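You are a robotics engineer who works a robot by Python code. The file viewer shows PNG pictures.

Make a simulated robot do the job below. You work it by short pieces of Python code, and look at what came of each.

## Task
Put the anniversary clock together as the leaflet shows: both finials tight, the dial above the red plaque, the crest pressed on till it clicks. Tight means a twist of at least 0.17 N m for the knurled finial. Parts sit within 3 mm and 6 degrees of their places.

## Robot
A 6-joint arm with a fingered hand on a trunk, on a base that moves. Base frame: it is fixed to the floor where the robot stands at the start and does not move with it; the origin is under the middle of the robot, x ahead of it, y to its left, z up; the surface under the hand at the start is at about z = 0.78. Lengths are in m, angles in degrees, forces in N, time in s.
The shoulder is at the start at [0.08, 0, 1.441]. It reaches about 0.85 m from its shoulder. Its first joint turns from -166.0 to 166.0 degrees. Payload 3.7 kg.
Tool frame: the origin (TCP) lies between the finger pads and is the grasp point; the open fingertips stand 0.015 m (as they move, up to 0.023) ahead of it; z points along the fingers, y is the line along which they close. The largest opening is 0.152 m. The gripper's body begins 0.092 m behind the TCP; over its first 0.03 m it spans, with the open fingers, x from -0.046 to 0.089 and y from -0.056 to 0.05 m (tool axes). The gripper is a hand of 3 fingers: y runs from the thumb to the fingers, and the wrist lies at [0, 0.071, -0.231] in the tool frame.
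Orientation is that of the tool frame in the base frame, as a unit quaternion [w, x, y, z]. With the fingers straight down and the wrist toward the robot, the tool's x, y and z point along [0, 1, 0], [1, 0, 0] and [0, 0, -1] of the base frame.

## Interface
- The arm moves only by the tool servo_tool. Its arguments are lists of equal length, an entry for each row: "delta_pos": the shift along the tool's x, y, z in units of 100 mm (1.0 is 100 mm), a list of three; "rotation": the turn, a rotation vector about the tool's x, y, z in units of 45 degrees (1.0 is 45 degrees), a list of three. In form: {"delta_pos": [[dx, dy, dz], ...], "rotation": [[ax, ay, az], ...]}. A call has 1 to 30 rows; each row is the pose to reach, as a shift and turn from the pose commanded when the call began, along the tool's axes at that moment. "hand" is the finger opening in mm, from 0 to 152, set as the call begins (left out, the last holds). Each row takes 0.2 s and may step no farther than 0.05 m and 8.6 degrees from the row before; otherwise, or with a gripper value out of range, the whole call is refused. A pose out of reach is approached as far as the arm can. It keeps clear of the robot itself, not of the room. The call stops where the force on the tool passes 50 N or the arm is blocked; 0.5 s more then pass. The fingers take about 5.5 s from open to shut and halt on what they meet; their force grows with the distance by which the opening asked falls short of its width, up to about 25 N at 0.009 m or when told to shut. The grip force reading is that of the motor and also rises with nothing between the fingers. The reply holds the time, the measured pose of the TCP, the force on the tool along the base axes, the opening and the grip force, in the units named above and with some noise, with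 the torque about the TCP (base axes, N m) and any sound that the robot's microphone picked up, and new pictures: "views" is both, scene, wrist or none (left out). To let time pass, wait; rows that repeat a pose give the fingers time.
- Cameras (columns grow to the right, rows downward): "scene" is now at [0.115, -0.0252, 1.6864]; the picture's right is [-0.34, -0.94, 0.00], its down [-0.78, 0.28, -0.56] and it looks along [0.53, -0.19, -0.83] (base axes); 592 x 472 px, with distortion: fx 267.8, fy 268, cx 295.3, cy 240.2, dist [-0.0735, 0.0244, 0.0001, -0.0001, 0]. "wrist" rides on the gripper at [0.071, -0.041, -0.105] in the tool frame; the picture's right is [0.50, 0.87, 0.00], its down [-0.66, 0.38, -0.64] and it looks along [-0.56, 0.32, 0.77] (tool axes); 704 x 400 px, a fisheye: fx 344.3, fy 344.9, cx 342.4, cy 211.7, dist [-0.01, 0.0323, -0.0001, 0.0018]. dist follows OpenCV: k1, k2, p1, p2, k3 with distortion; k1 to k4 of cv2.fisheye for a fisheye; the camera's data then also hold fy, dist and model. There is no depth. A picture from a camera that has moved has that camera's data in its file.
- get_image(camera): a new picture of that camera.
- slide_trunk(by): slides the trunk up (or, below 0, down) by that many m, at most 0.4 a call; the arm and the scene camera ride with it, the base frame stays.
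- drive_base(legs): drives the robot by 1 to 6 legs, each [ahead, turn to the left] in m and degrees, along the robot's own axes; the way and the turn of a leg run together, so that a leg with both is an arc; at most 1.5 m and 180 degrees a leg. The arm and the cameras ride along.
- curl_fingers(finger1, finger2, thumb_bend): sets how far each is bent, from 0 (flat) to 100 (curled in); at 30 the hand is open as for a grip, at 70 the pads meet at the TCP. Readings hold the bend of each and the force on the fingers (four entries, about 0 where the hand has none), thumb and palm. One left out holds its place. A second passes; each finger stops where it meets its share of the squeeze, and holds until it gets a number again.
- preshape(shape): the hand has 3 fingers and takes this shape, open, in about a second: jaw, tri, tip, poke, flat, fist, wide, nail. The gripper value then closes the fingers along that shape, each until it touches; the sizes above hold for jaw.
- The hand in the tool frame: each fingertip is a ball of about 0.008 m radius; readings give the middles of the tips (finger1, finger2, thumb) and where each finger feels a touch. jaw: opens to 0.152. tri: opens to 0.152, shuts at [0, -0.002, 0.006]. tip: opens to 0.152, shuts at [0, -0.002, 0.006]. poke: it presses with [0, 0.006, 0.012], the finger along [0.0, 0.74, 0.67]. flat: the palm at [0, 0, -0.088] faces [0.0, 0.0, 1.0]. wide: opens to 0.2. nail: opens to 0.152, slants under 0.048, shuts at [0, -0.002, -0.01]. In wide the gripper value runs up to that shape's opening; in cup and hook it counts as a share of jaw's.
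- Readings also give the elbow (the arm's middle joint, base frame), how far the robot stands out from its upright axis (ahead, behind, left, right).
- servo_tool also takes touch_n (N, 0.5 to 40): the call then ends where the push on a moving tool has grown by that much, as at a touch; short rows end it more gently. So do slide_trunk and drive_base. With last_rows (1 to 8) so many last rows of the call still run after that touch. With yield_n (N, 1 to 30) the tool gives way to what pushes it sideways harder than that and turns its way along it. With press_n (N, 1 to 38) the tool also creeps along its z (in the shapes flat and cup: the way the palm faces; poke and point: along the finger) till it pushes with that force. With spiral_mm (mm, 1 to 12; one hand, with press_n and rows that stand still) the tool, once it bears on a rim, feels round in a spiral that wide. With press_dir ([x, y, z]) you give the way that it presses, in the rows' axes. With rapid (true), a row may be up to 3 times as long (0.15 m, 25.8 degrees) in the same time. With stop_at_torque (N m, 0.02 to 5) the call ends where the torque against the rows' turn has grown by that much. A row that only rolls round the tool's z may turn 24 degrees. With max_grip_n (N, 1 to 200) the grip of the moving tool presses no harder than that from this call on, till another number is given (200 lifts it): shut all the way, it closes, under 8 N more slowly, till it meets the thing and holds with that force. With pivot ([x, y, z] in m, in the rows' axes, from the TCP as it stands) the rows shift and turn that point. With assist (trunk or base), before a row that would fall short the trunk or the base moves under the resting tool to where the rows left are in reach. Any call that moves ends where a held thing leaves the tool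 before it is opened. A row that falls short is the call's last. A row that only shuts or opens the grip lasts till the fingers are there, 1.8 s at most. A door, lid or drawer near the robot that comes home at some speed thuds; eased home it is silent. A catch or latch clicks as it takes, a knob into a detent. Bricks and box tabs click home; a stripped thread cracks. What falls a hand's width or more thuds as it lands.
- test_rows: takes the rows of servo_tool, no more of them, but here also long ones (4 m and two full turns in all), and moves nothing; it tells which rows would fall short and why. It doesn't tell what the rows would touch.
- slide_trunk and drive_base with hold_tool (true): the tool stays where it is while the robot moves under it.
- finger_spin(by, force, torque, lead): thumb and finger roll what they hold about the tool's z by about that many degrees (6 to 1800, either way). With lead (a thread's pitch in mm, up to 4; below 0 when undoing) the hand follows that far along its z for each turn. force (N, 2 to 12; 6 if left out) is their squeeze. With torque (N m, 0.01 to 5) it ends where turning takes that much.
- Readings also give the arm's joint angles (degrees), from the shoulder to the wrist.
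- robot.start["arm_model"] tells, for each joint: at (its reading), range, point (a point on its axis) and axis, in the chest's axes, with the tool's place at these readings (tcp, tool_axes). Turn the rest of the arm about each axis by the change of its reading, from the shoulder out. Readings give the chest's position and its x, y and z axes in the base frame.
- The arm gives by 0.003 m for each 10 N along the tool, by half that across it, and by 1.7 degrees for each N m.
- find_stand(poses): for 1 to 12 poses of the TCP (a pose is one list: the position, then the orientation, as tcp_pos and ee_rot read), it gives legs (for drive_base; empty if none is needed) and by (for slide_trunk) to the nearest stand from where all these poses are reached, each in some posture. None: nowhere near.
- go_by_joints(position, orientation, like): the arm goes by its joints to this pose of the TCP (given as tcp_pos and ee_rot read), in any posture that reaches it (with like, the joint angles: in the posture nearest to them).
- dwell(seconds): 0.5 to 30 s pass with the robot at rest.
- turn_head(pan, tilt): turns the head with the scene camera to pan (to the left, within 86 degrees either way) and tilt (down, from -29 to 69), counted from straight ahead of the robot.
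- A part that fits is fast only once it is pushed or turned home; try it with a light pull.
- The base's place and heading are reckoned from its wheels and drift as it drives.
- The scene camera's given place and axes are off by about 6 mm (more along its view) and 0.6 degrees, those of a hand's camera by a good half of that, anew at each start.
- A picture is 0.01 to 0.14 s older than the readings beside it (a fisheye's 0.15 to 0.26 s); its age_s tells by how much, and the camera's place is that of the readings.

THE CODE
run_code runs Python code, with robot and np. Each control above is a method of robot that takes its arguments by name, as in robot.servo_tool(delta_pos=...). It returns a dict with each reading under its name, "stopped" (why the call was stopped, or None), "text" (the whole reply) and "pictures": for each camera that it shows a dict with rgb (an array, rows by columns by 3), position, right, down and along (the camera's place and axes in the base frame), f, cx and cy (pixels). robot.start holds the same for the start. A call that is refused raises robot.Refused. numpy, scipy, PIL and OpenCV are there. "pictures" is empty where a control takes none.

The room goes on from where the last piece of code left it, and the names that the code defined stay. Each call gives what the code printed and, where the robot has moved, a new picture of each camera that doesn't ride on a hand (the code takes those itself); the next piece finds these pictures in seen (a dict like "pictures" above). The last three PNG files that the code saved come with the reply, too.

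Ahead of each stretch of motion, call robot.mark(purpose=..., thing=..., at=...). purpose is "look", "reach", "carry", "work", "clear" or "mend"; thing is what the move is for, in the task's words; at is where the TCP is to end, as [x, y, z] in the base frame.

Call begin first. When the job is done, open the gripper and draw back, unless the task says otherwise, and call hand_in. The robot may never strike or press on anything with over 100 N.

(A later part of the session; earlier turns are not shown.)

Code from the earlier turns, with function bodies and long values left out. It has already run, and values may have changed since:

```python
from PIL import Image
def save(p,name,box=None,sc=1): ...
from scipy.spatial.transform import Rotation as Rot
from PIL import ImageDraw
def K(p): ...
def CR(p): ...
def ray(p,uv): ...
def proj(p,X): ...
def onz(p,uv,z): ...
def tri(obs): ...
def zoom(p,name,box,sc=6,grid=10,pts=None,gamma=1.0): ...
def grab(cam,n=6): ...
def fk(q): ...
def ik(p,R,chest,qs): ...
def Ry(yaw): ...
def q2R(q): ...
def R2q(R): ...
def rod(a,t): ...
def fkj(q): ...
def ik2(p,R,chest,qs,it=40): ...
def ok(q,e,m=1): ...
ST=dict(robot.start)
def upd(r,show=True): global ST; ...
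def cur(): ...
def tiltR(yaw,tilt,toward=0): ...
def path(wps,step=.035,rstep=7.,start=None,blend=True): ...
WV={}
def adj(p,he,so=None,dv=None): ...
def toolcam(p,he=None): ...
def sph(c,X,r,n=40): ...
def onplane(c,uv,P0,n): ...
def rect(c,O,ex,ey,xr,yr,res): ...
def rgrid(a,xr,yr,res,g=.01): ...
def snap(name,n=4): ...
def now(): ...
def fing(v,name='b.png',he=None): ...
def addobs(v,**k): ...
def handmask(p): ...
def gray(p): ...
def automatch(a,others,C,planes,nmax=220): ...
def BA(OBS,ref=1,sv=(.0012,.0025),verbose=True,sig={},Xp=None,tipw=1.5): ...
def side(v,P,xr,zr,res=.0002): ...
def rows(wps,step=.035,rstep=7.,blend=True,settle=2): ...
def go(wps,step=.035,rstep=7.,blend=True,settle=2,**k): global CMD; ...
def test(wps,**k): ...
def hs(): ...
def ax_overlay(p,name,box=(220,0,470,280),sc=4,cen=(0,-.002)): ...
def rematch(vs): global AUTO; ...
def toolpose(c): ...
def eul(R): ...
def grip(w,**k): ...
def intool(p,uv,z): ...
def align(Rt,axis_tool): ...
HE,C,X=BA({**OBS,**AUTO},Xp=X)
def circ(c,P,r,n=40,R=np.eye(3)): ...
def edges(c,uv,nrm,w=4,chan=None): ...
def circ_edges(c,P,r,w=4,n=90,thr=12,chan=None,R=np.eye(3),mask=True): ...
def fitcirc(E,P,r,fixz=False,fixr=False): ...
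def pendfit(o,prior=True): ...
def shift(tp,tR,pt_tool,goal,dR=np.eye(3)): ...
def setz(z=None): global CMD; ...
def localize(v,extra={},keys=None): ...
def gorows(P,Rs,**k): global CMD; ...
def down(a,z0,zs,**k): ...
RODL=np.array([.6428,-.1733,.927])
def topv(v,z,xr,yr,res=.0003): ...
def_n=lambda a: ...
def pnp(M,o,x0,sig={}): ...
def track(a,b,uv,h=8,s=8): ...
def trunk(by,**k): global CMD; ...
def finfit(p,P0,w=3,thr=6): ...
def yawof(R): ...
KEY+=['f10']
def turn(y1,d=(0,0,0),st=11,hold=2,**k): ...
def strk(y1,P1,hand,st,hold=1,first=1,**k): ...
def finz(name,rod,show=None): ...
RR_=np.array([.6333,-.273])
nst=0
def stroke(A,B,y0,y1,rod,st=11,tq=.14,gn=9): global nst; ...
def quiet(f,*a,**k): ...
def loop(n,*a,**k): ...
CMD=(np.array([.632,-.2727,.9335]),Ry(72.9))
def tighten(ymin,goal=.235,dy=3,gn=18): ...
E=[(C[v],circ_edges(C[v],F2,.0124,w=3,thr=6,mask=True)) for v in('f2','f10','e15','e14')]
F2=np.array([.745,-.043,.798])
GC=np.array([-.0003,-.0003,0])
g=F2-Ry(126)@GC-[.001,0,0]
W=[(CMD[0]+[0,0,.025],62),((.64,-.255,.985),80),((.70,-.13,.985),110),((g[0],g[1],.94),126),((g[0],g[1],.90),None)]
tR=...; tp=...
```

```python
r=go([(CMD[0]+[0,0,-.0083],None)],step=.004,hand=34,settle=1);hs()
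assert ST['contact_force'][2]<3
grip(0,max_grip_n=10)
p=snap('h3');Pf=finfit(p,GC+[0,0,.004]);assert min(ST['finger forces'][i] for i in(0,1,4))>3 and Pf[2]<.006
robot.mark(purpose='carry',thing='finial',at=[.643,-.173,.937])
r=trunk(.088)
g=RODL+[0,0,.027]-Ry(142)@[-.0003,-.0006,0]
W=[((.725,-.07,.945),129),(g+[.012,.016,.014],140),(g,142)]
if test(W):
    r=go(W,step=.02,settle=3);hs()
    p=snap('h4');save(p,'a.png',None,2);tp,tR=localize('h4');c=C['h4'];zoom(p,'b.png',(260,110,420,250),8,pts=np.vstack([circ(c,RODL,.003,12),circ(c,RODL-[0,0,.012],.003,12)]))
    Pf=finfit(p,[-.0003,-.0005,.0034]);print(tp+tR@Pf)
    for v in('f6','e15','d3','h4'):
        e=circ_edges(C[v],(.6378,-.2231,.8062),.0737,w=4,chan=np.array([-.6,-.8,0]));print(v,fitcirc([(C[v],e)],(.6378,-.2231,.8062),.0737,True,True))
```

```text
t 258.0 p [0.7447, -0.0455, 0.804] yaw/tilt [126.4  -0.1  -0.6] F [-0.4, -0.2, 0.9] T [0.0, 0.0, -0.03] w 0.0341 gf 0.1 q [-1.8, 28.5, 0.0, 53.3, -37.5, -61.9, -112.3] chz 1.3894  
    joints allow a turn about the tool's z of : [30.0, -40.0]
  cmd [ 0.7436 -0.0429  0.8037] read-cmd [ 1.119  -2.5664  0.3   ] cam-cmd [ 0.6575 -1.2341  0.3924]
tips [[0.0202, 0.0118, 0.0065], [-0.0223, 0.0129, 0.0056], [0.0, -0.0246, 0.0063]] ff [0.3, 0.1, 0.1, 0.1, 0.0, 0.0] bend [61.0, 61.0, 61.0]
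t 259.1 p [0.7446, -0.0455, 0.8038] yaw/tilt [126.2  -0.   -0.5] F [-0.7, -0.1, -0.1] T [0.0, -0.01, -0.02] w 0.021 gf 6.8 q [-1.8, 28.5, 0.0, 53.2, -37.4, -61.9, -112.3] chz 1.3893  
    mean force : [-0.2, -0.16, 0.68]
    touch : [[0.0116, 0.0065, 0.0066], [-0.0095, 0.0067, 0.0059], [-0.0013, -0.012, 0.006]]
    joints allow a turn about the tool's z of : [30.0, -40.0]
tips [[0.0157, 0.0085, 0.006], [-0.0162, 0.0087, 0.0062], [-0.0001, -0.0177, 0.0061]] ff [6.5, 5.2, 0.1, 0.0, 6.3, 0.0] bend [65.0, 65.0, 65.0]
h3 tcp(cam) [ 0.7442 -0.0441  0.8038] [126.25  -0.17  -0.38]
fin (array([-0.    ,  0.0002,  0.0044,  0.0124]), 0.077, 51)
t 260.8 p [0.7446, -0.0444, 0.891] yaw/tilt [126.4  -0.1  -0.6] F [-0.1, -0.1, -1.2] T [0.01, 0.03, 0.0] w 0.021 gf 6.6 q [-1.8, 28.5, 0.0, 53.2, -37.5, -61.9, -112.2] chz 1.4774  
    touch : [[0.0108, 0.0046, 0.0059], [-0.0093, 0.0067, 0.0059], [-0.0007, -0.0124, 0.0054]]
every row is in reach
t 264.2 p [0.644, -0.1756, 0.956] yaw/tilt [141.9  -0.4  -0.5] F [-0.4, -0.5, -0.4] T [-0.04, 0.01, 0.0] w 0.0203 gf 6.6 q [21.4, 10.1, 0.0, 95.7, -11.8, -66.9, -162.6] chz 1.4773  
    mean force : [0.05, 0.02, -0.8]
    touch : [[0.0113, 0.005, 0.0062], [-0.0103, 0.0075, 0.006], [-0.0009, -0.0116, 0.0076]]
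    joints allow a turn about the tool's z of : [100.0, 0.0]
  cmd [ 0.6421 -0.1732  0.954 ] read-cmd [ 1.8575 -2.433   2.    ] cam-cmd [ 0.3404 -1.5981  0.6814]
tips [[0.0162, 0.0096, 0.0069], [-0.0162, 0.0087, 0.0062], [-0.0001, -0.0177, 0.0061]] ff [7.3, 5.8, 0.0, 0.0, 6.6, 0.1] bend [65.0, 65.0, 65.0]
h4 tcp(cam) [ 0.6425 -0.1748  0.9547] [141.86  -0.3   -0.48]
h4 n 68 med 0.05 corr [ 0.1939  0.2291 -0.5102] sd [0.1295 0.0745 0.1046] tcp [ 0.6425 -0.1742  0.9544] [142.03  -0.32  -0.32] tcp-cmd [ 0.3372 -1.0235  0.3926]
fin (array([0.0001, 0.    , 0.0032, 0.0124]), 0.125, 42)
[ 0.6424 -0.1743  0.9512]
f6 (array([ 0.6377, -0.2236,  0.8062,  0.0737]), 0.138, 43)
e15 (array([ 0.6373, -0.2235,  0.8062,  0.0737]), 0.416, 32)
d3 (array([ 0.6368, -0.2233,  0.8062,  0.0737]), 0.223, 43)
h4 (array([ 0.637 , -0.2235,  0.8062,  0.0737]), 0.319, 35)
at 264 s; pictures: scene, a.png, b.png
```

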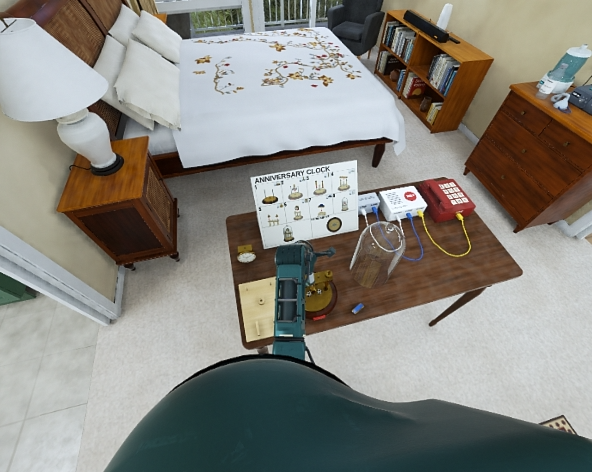

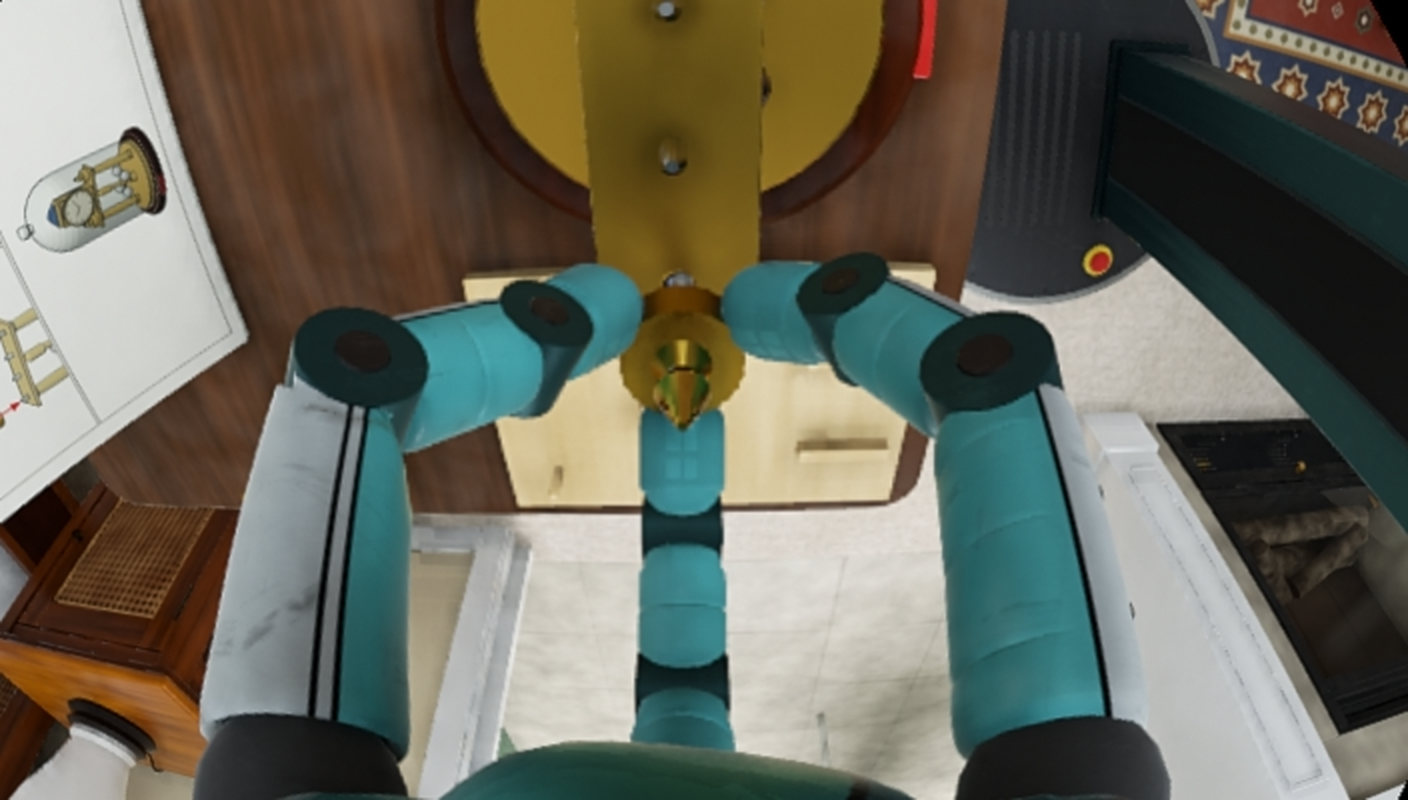

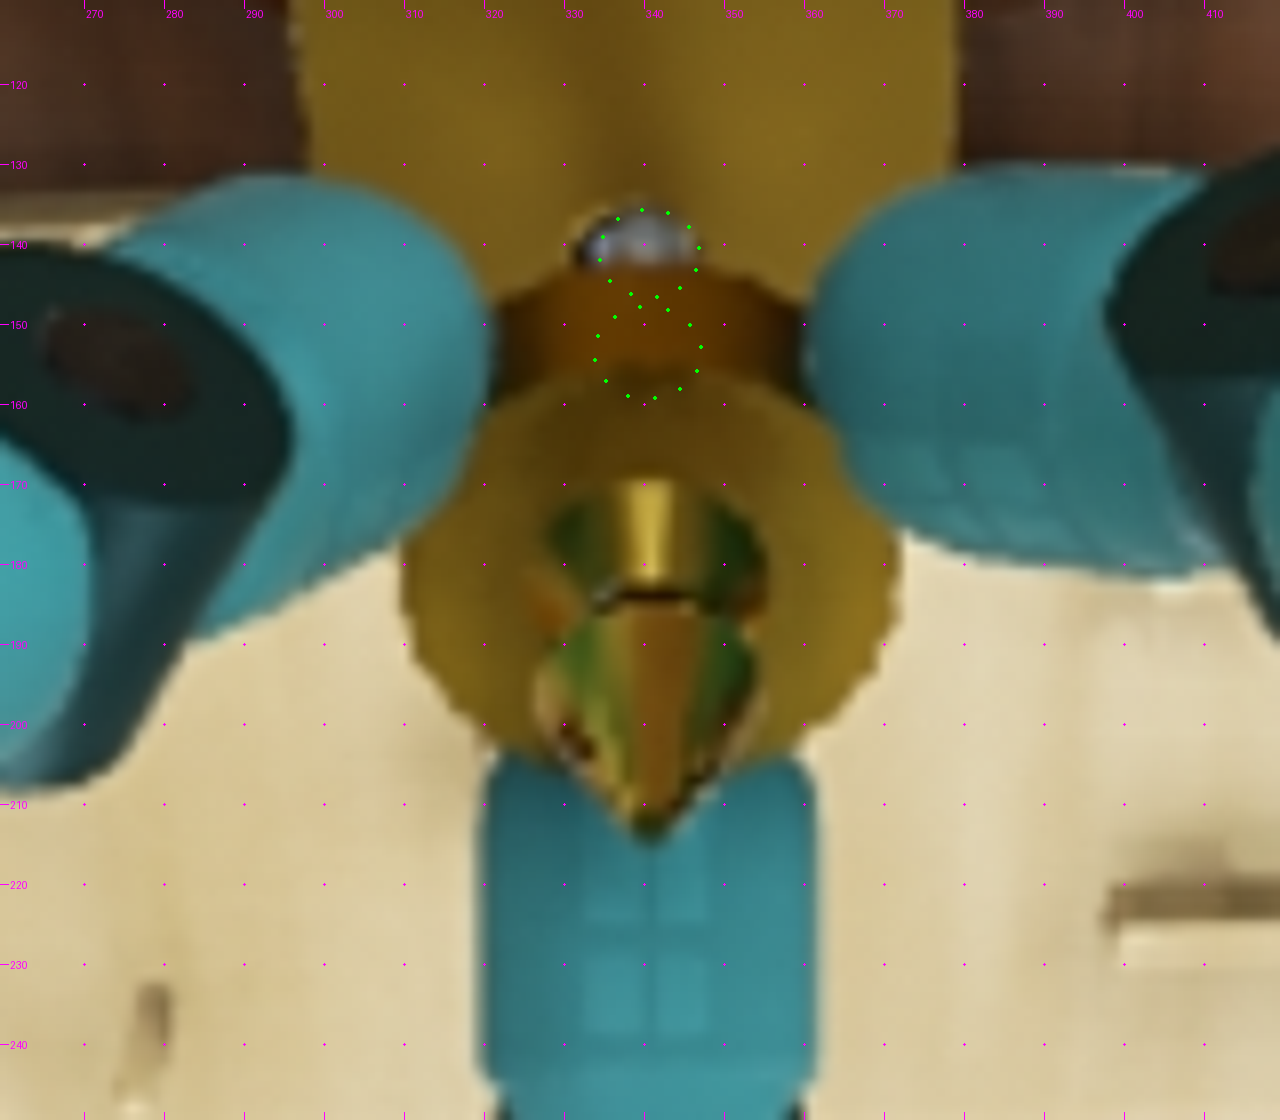

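```python
robot.mark(purpose='work',thing='finial',at=[.643,-.173,.933])
a=(CMD[0]+[.0001,.0008,0],CMD[1])
r=down(a,CMD[0][2],[.951,.947,.945,.943,.941,.939,.938],touch_n=4)
assert not r['stopped']
r=gorows([CMD[0]]*5,CMD[1],press_n=3)
p=snap('h5');tp,tR=localize('h5');print(tp+tR@Pf);setz(tp[2]-.0003)
for y in(60,50,44,38,30): print(y,end=' ');test([(CMD[0],y)])
assert tp[2]<.938
r=turn(52,(.0004,.0003,0),st=8,press_n=3,stop_at_torque=.2);hs()
FZ=[.9328];RL_=np.array([.6438,-.1731])
tp,tR=finz('h6',RL_,'a.png');KEY=[k for k in KEY if k not in('w0','l1')]+['h6']
```

```text
t 266.6 p [0.6431, -0.1745, 0.9379] yaw/tilt [141.9  -0.4  -0.6] F [0.4, -3.0, -0.1] T [-0.04, -0.04, 0.02] w 0.0203 gf 9.7 q [21.2, 9.7, 0.0, 92.5, -12.4, -63.3, -161.5] chz 1.4763 STOP stopped in row 7: the force on the tool changed by as much as was asked; the commanded pose now lies on the row's line, as far along as the tool got
    touch : [[0.0113, 0.0047, 0.0049], [-0.0099, 0.0073, 0.0053], [-0.0001, -0.0134, 0.0053]]
    joints allow a turn about the tool's z of : [110.0, 0.0]
    stopped in row 7 : the force on the tool changed by as much as was asked; the commanded pose now lies on the row's line, as far along as the tool got
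cmd z 0.9373452402096825
Traceback (most recent call last):
  File "code73", line 5, in <module>
    assert not r['stopped']
           ^^^^^^^^^^^^^^^^
AssertionError
at 267 s; pictures: scene
```

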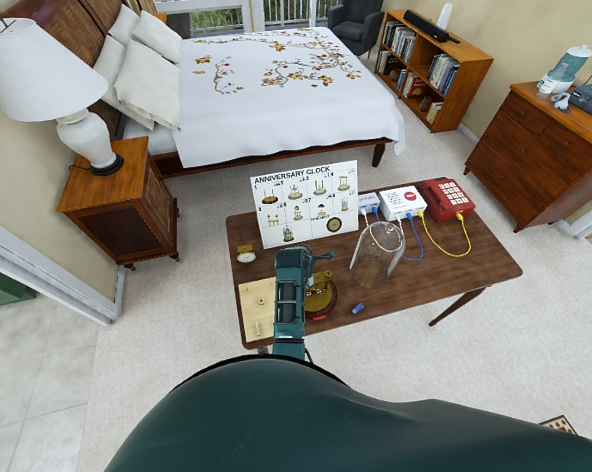

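```python
setz(.938)
r=gorows([CMD[0]+[0,-.0006,0]]*6,CMD[1],press_n=3)
p=snap('h5');tp,tR=localize('h5');print(tp+tR@Pf);setz(tp[2]-.0003)
for y in(60,50,44,38,30): print(y,end=' ');test([(CMD[0],y)])
assert tp[2]<.9385
r=turn(54,(.0006,.0001,0),st=8,press_n=3,stop_at_torque=.2);hs()
FZ=[.9328];RL_=np.array([.6438,-.1731])
tp,tR=finz('h6',RL_,'a.png');KEY=[k for k in KEY if k not in('w0','l1')]+['h6']
```

```text
cmd z 0.938
t 268.2 p [0.6445, -0.176, 0.9361] yaw/tilt [141.8  -0.5  -0.5] F [0.5, -1.2, 2.5] T [-0.06, 0.0, -0.04] w 0.0201 gf 10.0 q [21.3, 9.7, 0.0, 92.3, -12.4, -63.0, -161.5] chz 1.4776  
    mean force : [0.79, -1.59, 2.89]
    touch : [[0.0108, 0.005, 0.0056], [-0.0095, 0.0076, 0.0052], [-0.0014, -0.0119, 0.0069]]
    joints allow a turn about the tool's z of : [110.0, 0.0]
h5 tcp(cam) [ 0.643  -0.1738  0.9372] [141.89  -0.47  -0.49]
h5 n 63 med 0.053 corr [-0.1754 -0.2576 -0.5324] sd [0.1216 0.0723 0.1072] tcp [ 0.6428 -0.174   0.9367] [142.    -0.49  -0.47] tcp-cmd [ 0.5213 -0.9967 -1.2914]
[ 0.6427 -0.1741  0.9336]
cmd z 0.9364086182177719
60 every row is in reach
50 every row is in reach
44 every row is in reach
38 every row is in reach
30 every row is in reach
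t 271.6 p [0.6441, -0.1758, 0.9356] yaw/tilt [54.  -0.5 -0.8] F [-2.3, -1.5, 2.1] T [-0.01, 0.05, 0.01] w 0.0204 gf 9.7 q [15.0, 26.0, 0.0, 67.4, -39.1, -105.7, -75.5] chz 1.4773  
    mean force : [-2.47, -1.3, 2.74]
    touch : [[0.0108, 0.0048, 0.0054], [-0.0111, 0.0069, 0.0053], [-0.0012, -0.0125, 0.0054]]
    joints allow a turn about the tool's z of : [20.0, -90.0]
tips [[0.015, 0.009, 0.0051], [-0.015, 0.0085, 0.0048], [-0.0001, -0.0177, 0.0061]] ff [9.3, 7.5, 0.1, 0.0, 11.1, 0.1] bend [65.0, 65.0, 65.0]
h6 tcp(cam) [ 0.6444 -0.1752  0.9366] [53.91 -0.41 -0.74]
h6 n 73 med 0.058 corr [-1.9221  2.3819 -1.9506] sd [0.1357 0.1021 0.1027] tcp [ 0.6427 -0.1726  0.9348] [54.01 -0.51 -0.74] tcp-cmd [-0.1245  0.2382 -1.6118]
fin (array([-0.0011,  0.0003,  0.0027,  0.0124]), 0.117, 42)
FINIAL top [ 0.6438 -0.173   0.9321] tool [-0.0011  0.0003  0.0027]
at 272 s; pictures: scene, a.png
```

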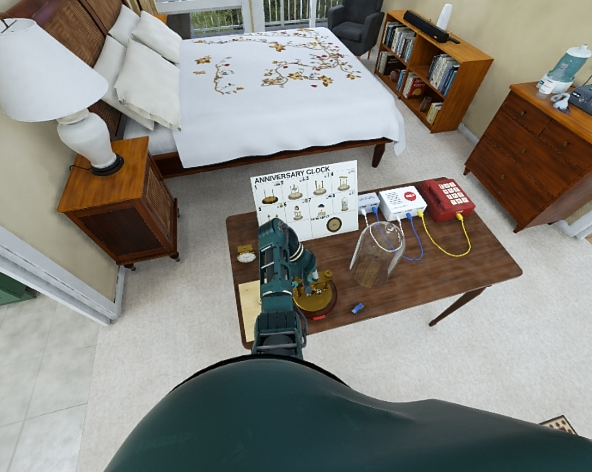

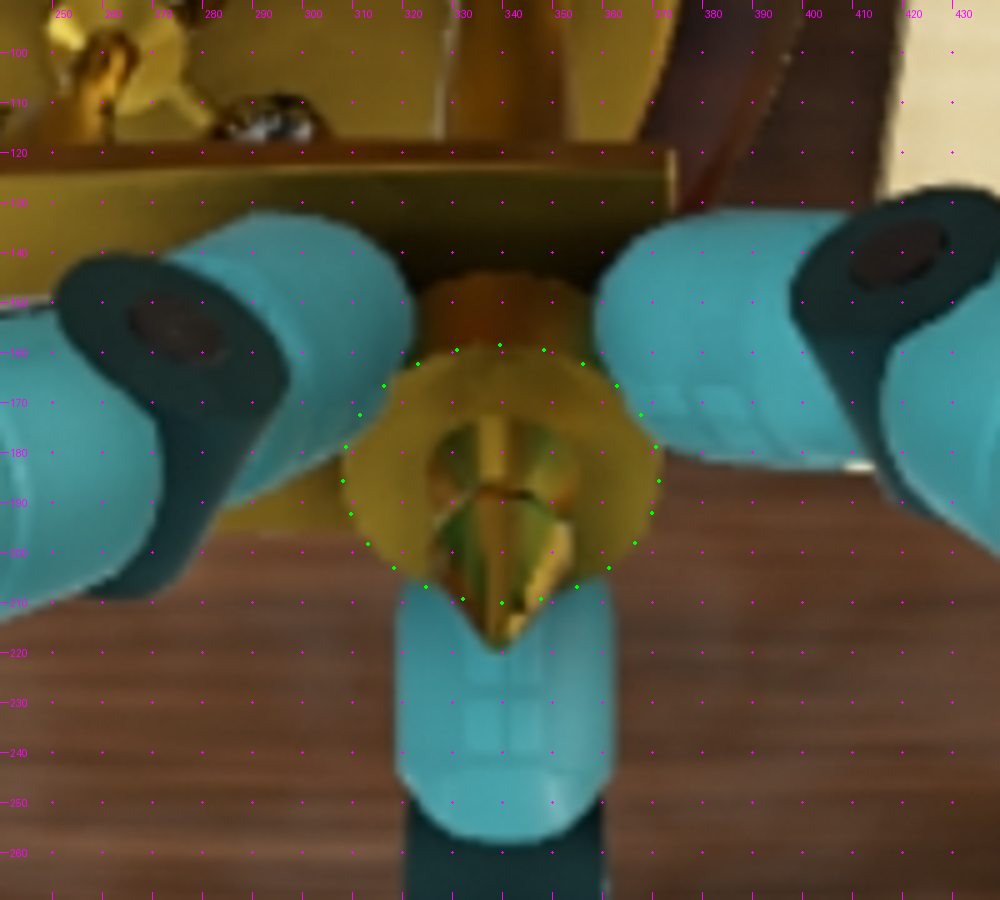

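```python
setz(.9348);print(CMD[0])
def stroke(A,B,y0,y1,rod,st=11,tq=.14,gn=9):
    global nst
    z=max(FZ[-1]+.003,.9335);ya=yawof(CMD[1]);ys=np.r_[ya,np.linspace(ya+9,y0-9,6),y0]
    P=[np.r_[CMD[0][:2]+(A[:2]-CMD[0][:2])*(y-ya)/(y0-ya),np.interp(y,[ya,max(ya+8,66),100,y0-6,y0],[CMD[0][2],.9425,.9425,z,z])] for y in ys]
    gorows(P,[Ry(y) for y in ys],hand=32)
    r=strk(y1,(B[0],B[1],z-.0005),0,st,hold=2,max_grip_n=gn,stop_at_torque=tq)
    nst+=1;finz('s%d'%nst,rod,'a.png');return r
A2=np.array([.6423,-.1733]);B2=np.array([.6424,-.1731]);nst=20
r=loop(3,A2,B2,141,41,RL_,gn=11,st=12);print(r['joint angles'],r['touch'])
```

```text
cmd z 0.9348
[ 0.6428 -0.1729  0.9348]
Traceback (most recent call last):
  File "code67", line 10, in loop
    r=quiet(stroke,*a,**k)
  File "code67", line 5, in quiet
    with contextlib.redirect_stdout(b): r=f(*a,**k)
                                          ~^^^^^^^^
  File "code75", line 7, in stroke
    gorows(P,[Ry(y) for y in ys],hand=32)
    ~~~~~~^^^^^^^^^^^^^^^^^^^^^^^^^^^^^^^
  File "code30", line 6, in gorows
    r=upd(robot.servo_tool(**d,**k));CMD=(np.array(P[-1],float),Rs[-1])
          ~~~~~~~~~~~~~~~~^^^^^^^^^
Refused: row 2 steps farther than a row can; nothing moved
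at 272 s; pictures: scene
```

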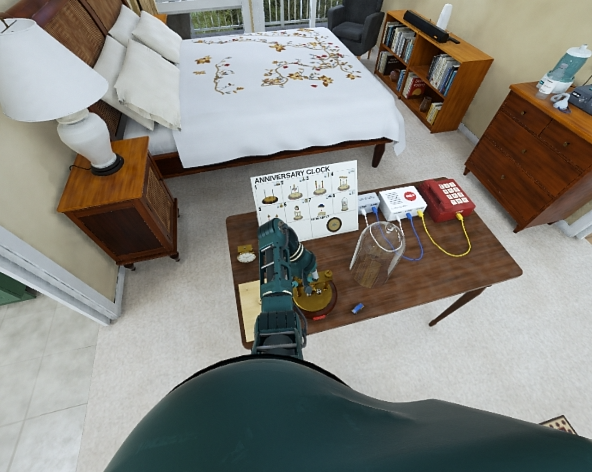

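```python
def stroke(A,B,y0,y1,rod,st=11,tq=.14,gn=9):
    global nst
    z=max(FZ[-1]+.003,.9335);ya=yawof(CMD[1]);n=int(np.ceil((y0-ya-32)/20));ys=np.r_[ya,ya+8,np.linspace(ya+16,y0-16,n+1),y0-8,y0]
    zs=np.r_[CMD[0][2],.9405,[.9425]*(n+1),z+.003,z]
    P=[np.r_[CMD[0][:2] if i<len(ys)-2 else A[:2],zz] for i,zz in enumerate(zs)]
    gorows(P,[Rot.from_euler('z',y-ya,degrees=True).as_matrix()@CMD[1] for y in ys],hand=32)
    r=strk(y1,(B[0],B[1],z-.0005),0,st,hold=2,max_grip_n=gn,stop_at_torque=tq)
    nst+=1;finz('s%d'%nst,rod,'a.png');return r
r=loop(3,A2,B2,141,41,RL_,gn=11,st=12);print(r['joint angles'],r['touch'])
```

```text
21 t 278.8 yaw 41.23 z 0.9320 F [0.18, 0.15, 0.26] T [0.02, -0.01, 0.03] ff [7.7, 6.5, 0.0, 0.0, 7.4, 0.0] None  []
22 t 285.8 yaw 41.07 z 0.9317 F [-0.68, 0.22, 0.46] T [-0.01, -0.01, 0.02] ff [6.6, 6.6, 0.0, 0.0, 8.5, 0.1] None  []
23 t 292.2 yaw 40.97 z 0.9316 F [-1.11, -2.49, -0.22] T [-0.05, 0.02, 0.0] ff [9.1, 9.2, 0.0, 0.0, 10.3, 0.1] None  []
[16.1, 29.0, 0.0, 62.2, -35.7, -111.0, -63.9] [[0.0102, 0.007, 0.0053], [-0.0109, 0.0061, 0.0061], [0.0009, -0.0123, 0.0058]]
at 292 s; pictures: scene, a.png
```

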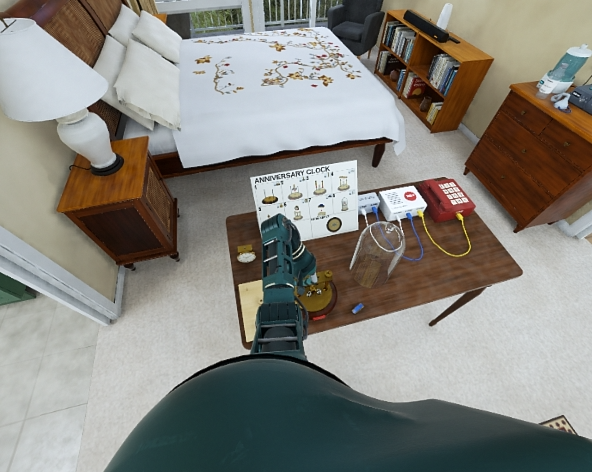

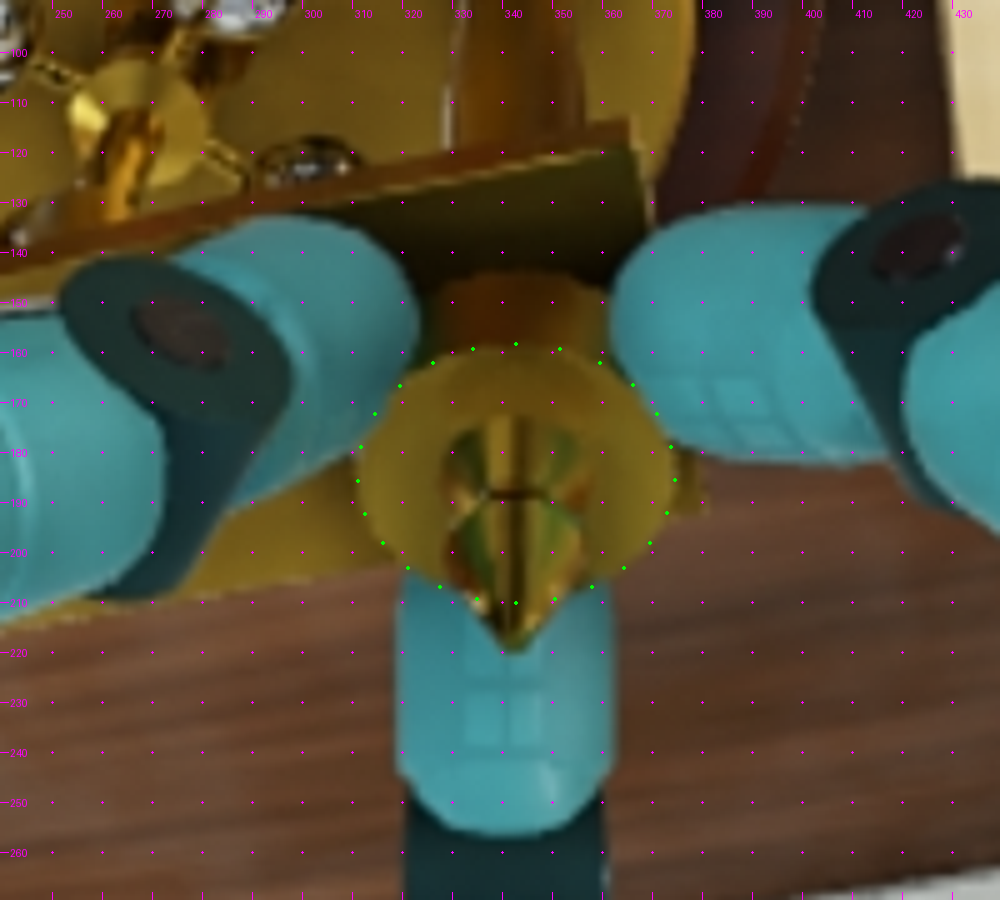

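```python
r=loop(3,A2,B2,141,41,RL_,gn=12,st=12)
if not r['stopped'] and FZ[-1]<FZ[-4]-.0003: r=loop(5,A2,B2,141,41,RL_,gn=12,st=12)
print(r['joint angles'],r['touch'])
```

```text
24 t 299.2 yaw 41.07 z 0.9311 F [1.82, 0.54, 0.3] T [-0.02, 0.0, 0.03] ff [7.2, 8.9, 0.1, 0.1, 6.8, 0.0] None  []
25 t 306.0 yaw 41.07 z 0.9308 F [-0.97, -0.58, -0.1] T [-0.01, -0.01, 0.0] ff [7.2, 8.3, 0.2, 0.0, 8.7, 0.0] None  []
26 t 312.3 yaw 40.97 z 0.9306 F [0.11, 0.13, 0.33] T [0.01, 0.0, 0.01] ff [7.3, 8.0, 0.0, 0.1, 7.8, 0.0] None  []
27 t 318.7 yaw 40.86 z 0.9304 F [-0.47, -0.07, 0.42] T [-0.02, -0.04, 0.01] ff [7.1, 7.6, 0.0, 0.0, 7.0, 0.1] None  []
28 t 325.7 yaw 40.97 z 0.9299 F [-0.37, -0.11, 0.16] T [0.0, 0.01, 0.01] ff [9.9, 12.0, 0.0, 0.0, 9.7, 0.1] None  []
29 t 332.1 yaw 40.87 z 0.9295 F [-0.12, 0.73, 0.12] T [-0.02, 0.03, 0.03] ff [10.1, 9.9, 0.1, 0.0, 9.0, 0.0] None  []
30 t 338.7 yaw 41.07 z 0.9293 F [-1.84, -1.77, -0.03] T [0.0, 0.05, 0.01] ff [10.1, 9.4, 0.0, 0.0, 9.6, 0.1] None  []
31 t 345.5 yaw 41.07 z 0.9291 F [-0.38, 1.12, 0.02] T [0.02, 0.06, 0.0] ff [7.1, 6.4, 0.0, 0.0, 6.2, 0.1] None  []
[16.0, 28.9, 0.0, 62.1, -35.9, -110.7, -63.9] [[0.0102, 0.007, 0.0062], [-0.0115, 0.0058, 0.0056], [-0.0003, -0.012, 0.0054]]
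at 345 s; pictures: scene, a.png
```

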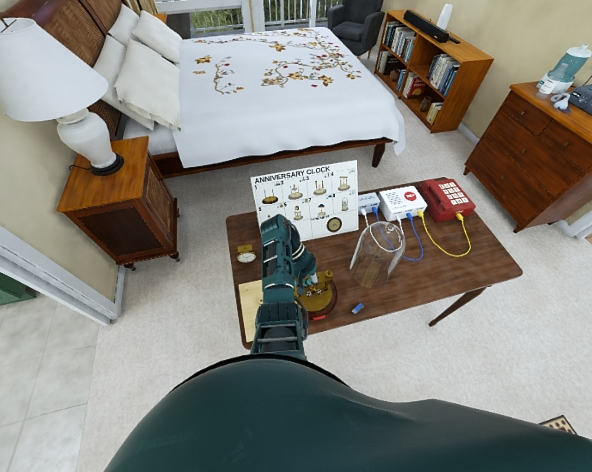

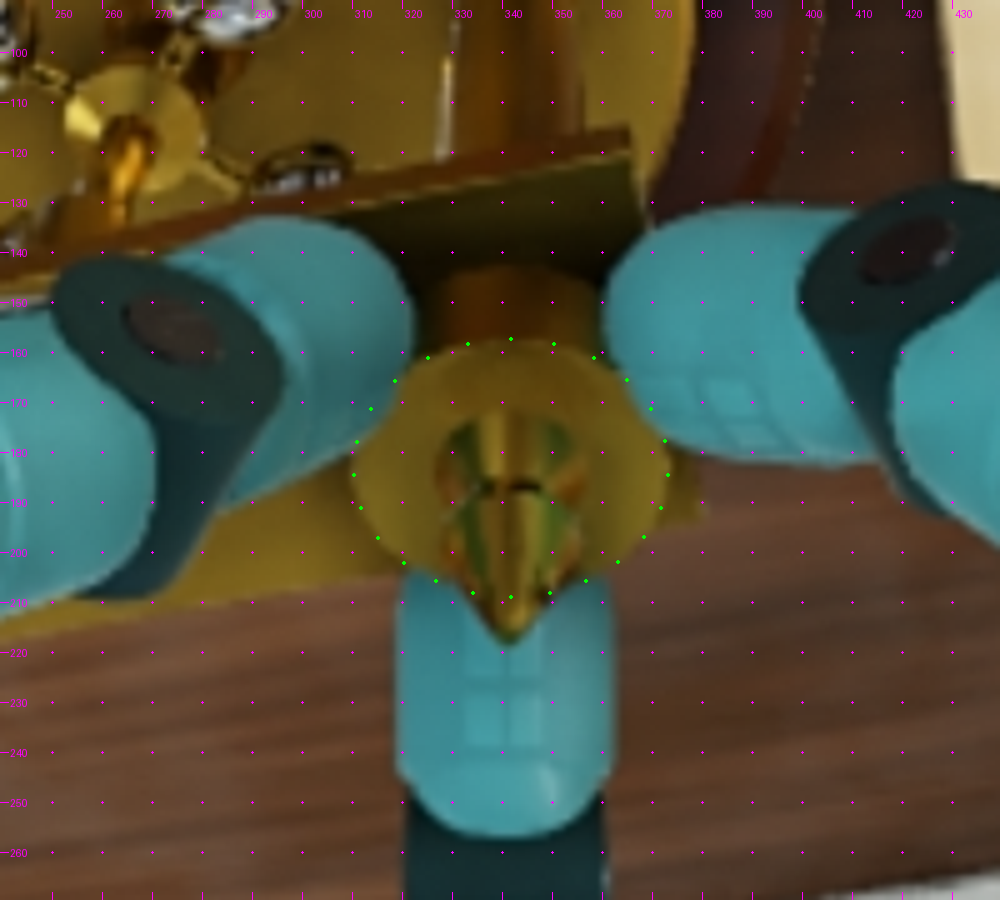

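```python
r=loop(6,A2,B2,141,41,RL_,gn=12,st=8,tq=.13);print(r['joint angles'],r['touch'])
tp,tR=toolpose(C['s%d'%nst]);print(tp,eul(tR))
```

```text
32 t 352.7 yaw 40.97 z 0.9288 F [-0.19, 0.54, -0.46] T [0.03, 0.02, 0.02] ff [8.4, 7.4, 0.0, 0.0, 6.7, 0.1] None  []
33 t 360.0 yaw 41.07 z 0.9285 F [-1.7, 0.47, -0.06] T [0.0, 0.04, 0.02] ff [13.2, 9.4, 0.1, 0.0, 11.6, 0.0] None  []
34 t 367.5 yaw 41.22 z 0.9284 F [-1.15, 0.89, 0.29] T [-0.02, 0.02, 0.0] ff [8.2, 8.2, 0.0, 0.0, 7.5, 0.0] None  []
35 t 374.3 yaw 85.76 z 0.9285 F [-0.4, -0.4, 1.2] T [0.03, -0.02, 0.06] ff [10.0, 10.8, 0.0, 0.1, 9.7, 0.0] stopped in row 10: the torque grew by the amount asked; the commanded pose is now the measured one stopped in row 10: the torque grew by the amount asked; the commanded pose is now the measured one []
[14.7, 18.4, 0.0, 79.4, -39.7, -88.7, -102.6] [[0.0102, 0.0062, 0.0049], [-0.0104, 0.0063, 0.006], [-0.0007, -0.0114, 0.0051]]
[ 0.6425 -0.1737  0.934 ] [85.57 -0.65 -0.63]
at 374 s; pictures: scene, a.png
```

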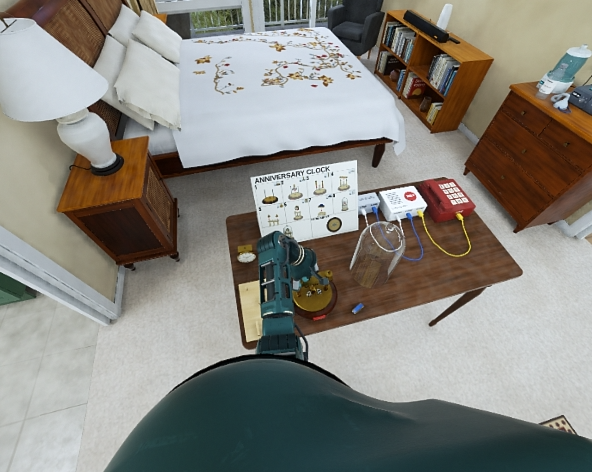

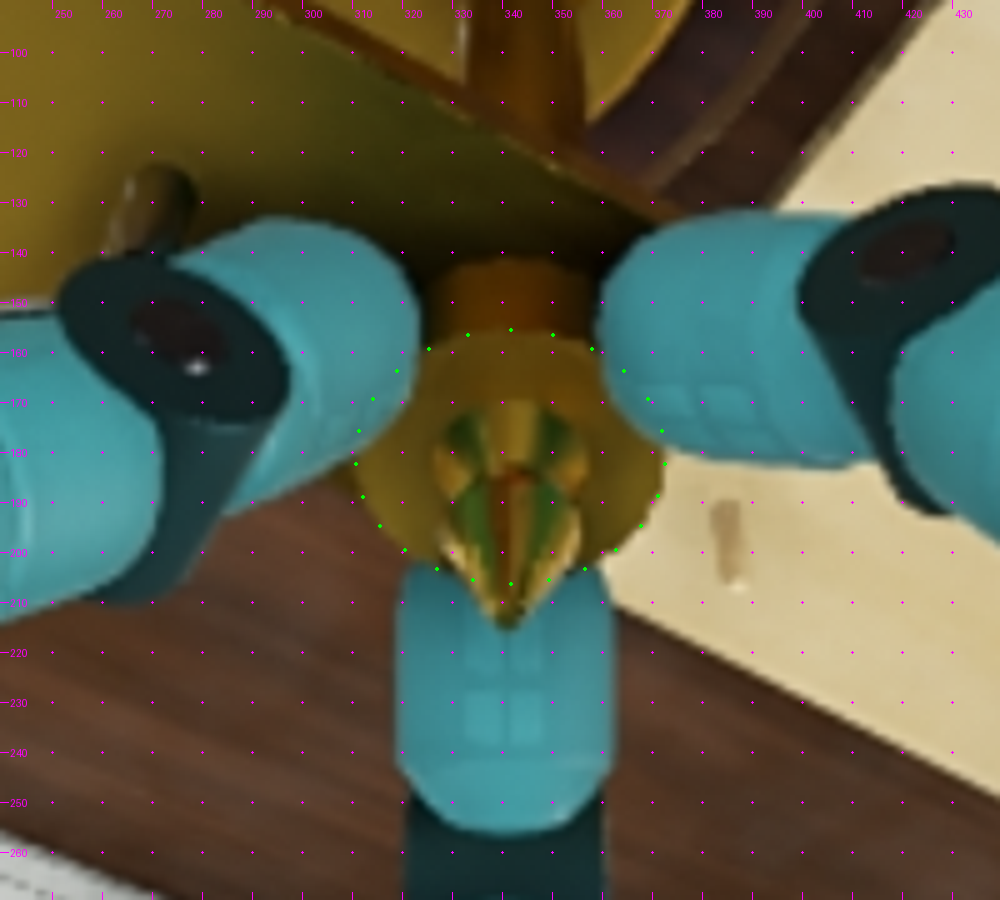

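```python
CMD=(np.array([.6424,-.1732,.934]),Ry(85.8))
print(tighten(44,goal=.245,dy=4));print(ST['touch'])
finz('s36',RL_,'a.png')
```

```text
yaw 81.51 T [0.0, 0.0, 0.15] F [0.2, 1.67, 0.53] [15.8, 17.0, 0.0, 0.0, 14.6, 0.0] 
yaw 77.82 T [0.01, 0.06, 0.19] F [-0.48, 0.97, -0.08] [16.5, 16.5, 0.0, 0.0, 14.2, 0.1] 
yaw 73.79 T [0.01, 0.03, 0.17] F [-2.35, 1.76, -0.01] [16.6, 15.8, 0.1, 0.1, 14.9, 0.1] 
yaw 70.08 T [0.02, 0.03, 0.24] F [-0.59, 1.13, 0.02] [16.2, 16.4, 0.1, 0.1, 15.3, 0.0] 
yaw 65.65 T [-0.03, 0.01, 0.24] F [-2.95, 1.59, -0.11] [17.0, 16.1, 0.1, 0.0, 15.6, 0.0] 
yaw 62.12 T [-0.01, 0.01, 0.24] F [-2.6, 0.81, 0.05] [17.4, 16.4, 0.0, 0.0, 16.3, 0.1] 
yaw 57.95 T [0.02, 0.02, 0.23] F [-2.64, 2.89, 0.12] [18.0, 16.7, 0.1, 0.1, 15.9, 0.1] 
yaw 54.0 T [0.03, 0.04, 0.32] F [-2.13, 2.92, -0.07] [18.1, 16.9, 0.0, 0.0, 16.3, 0.0] 
True
[[0.0098, 0.0071, 0.005], [-0.011, 0.0055, 0.0055], [0.0007, -0.0117, 0.0051]]
s36 tcp(cam) [ 0.6432 -0.1752  0.9339] [54.02 -0.42 -0.84]
s36 n 153 med 0.061 corr [ 0.7721  1.7068 -0.0312] sd [0.0548 0.0269 0.0458] tcp [ 0.6438 -0.1734  0.9338] [54.11 -0.32 -0.85] tcp-cmd [ 1.376  -0.1702 -0.2209]
fin (array([-0.0001,  0.0009,  0.0047,  0.0124]), 0.08, 34)
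FINIAL top [ 0.6438 -0.1727  0.9299] tool [0.0004 0.0006 0.0039]
at 382 s; pictures: scene, a.png
```

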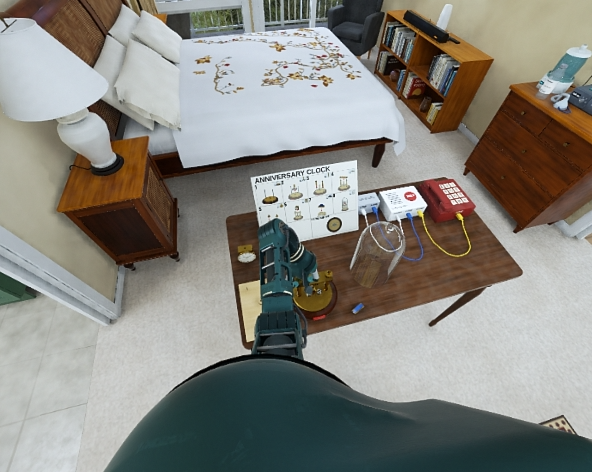

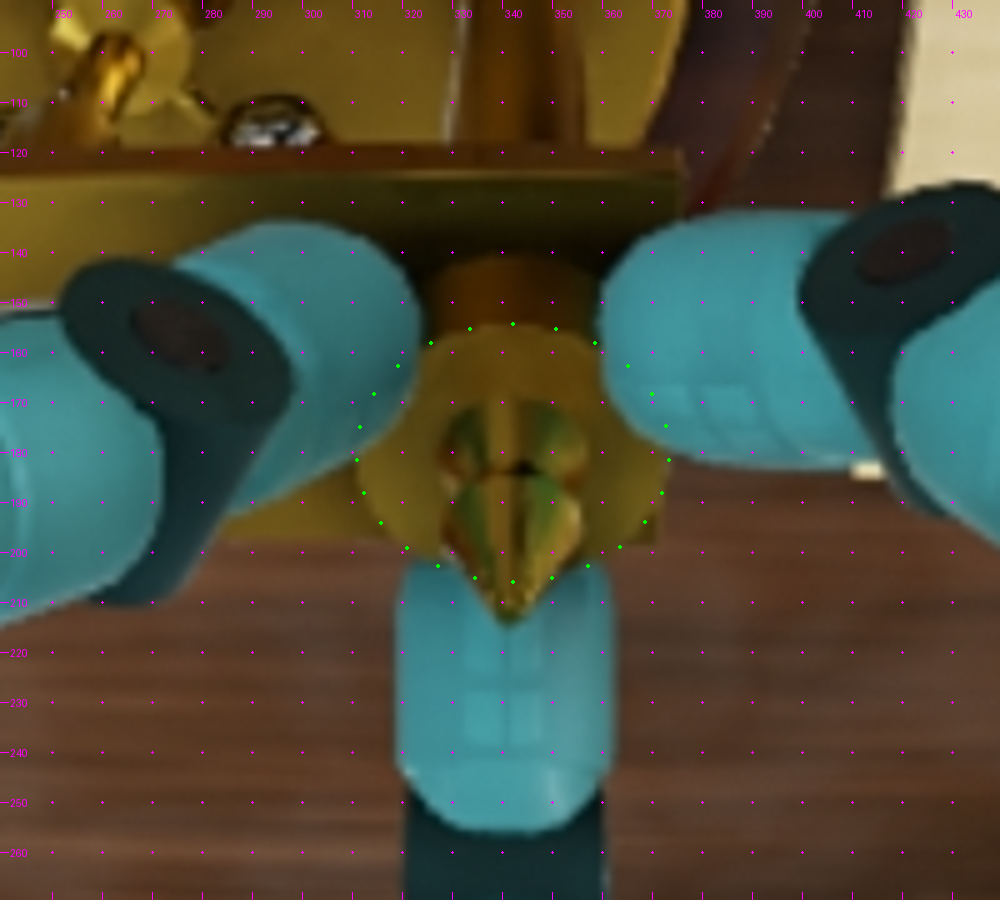

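```python
robot.mark(purpose='clear',thing='finial',at=[.643,-.173,.98])
grip(36)
p=snap('m0');KEY=[k for k in KEY if k!='h6']+['l1'];tp,tR=localize('m0')
MC=np.array([.872,-.037,.82])
def multi(vs,P,name,h=45,sc=6,pts=None,gamma=.8,ncol=3):
    ims=[]
    for v in vs:
        u=proj(C[v],P).astype(int);zoom(C[v],'/tmp/t.jpg',(u[0]-h,u[1]-h,u[0]+h,u[1]+h),sc,gamma=gamma,pts=None if pts is None else proj(C[v],pts));im=Image.open('/tmp/t.jpg').copy();ImageDraw.Draw(im).text((30,30),v,fill=(0,255,0));ims.append(np.array(im))
    while len(ims)%ncol: ims.append(ims[0]*0)
    Image.fromarray(np.vstack([np.hstack(ims[i:i+ncol]) for i in range(0,len(ims),ncol)])).save(name)
multi(['l0','f10','f6','p1','v2','s34'],MC,'a.png')
Image.fromarray(np.vstack([np.hstack([topv(v,.853,(.83,.91),(-.08,.005),.0002) for v in vs]) for vs in(('l0','f10','f6'),('p1','v2','s34'))])).save('b.png')
save(p,'c.png',None,2)
```

```text
t 383.8 p [0.6438, -0.1766, 0.9359] yaw/tilt [53.5 -0.4 -0.9] F [0.7, 0.6, 0.4] T [0.01, -0.03, 0.04] w 0.0354 gf 0.0 q [15.2, 25.9, 0.0, 67.3, -39.2, -105.5, -75.1] chz 1.4776  
    mean force : [-0.81, 1.03, -0.45]
    joints allow a turn about the tool's z of : [20.0, -90.0]
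tips [[0.0235, 0.0131, 0.0057], [-0.0225, 0.013, 0.0064], [-0.0002, -0.0257, 0.0058]] ff [0.1, 0.0, 0.1, 0.0, 0.1, 0.0] bend [60.0, 61.0, 61.0]
m0 tcp(cam) [ 0.6422 -0.1773  0.9351] [53.45 -0.56 -0.88]
m0 n 57 med 0.06 corr [ 0.0821  2.0939 -1.4463] sd [0.1676 0.1192 0.1352] tcp [ 0.6426 -0.1752  0.9338] [53.6  -0.7  -0.96] tcp-cmd [ 0.1945 -2.0057 -0.186 ]
at 384 s; pictures: scene, a.png, b.png, c.png
```

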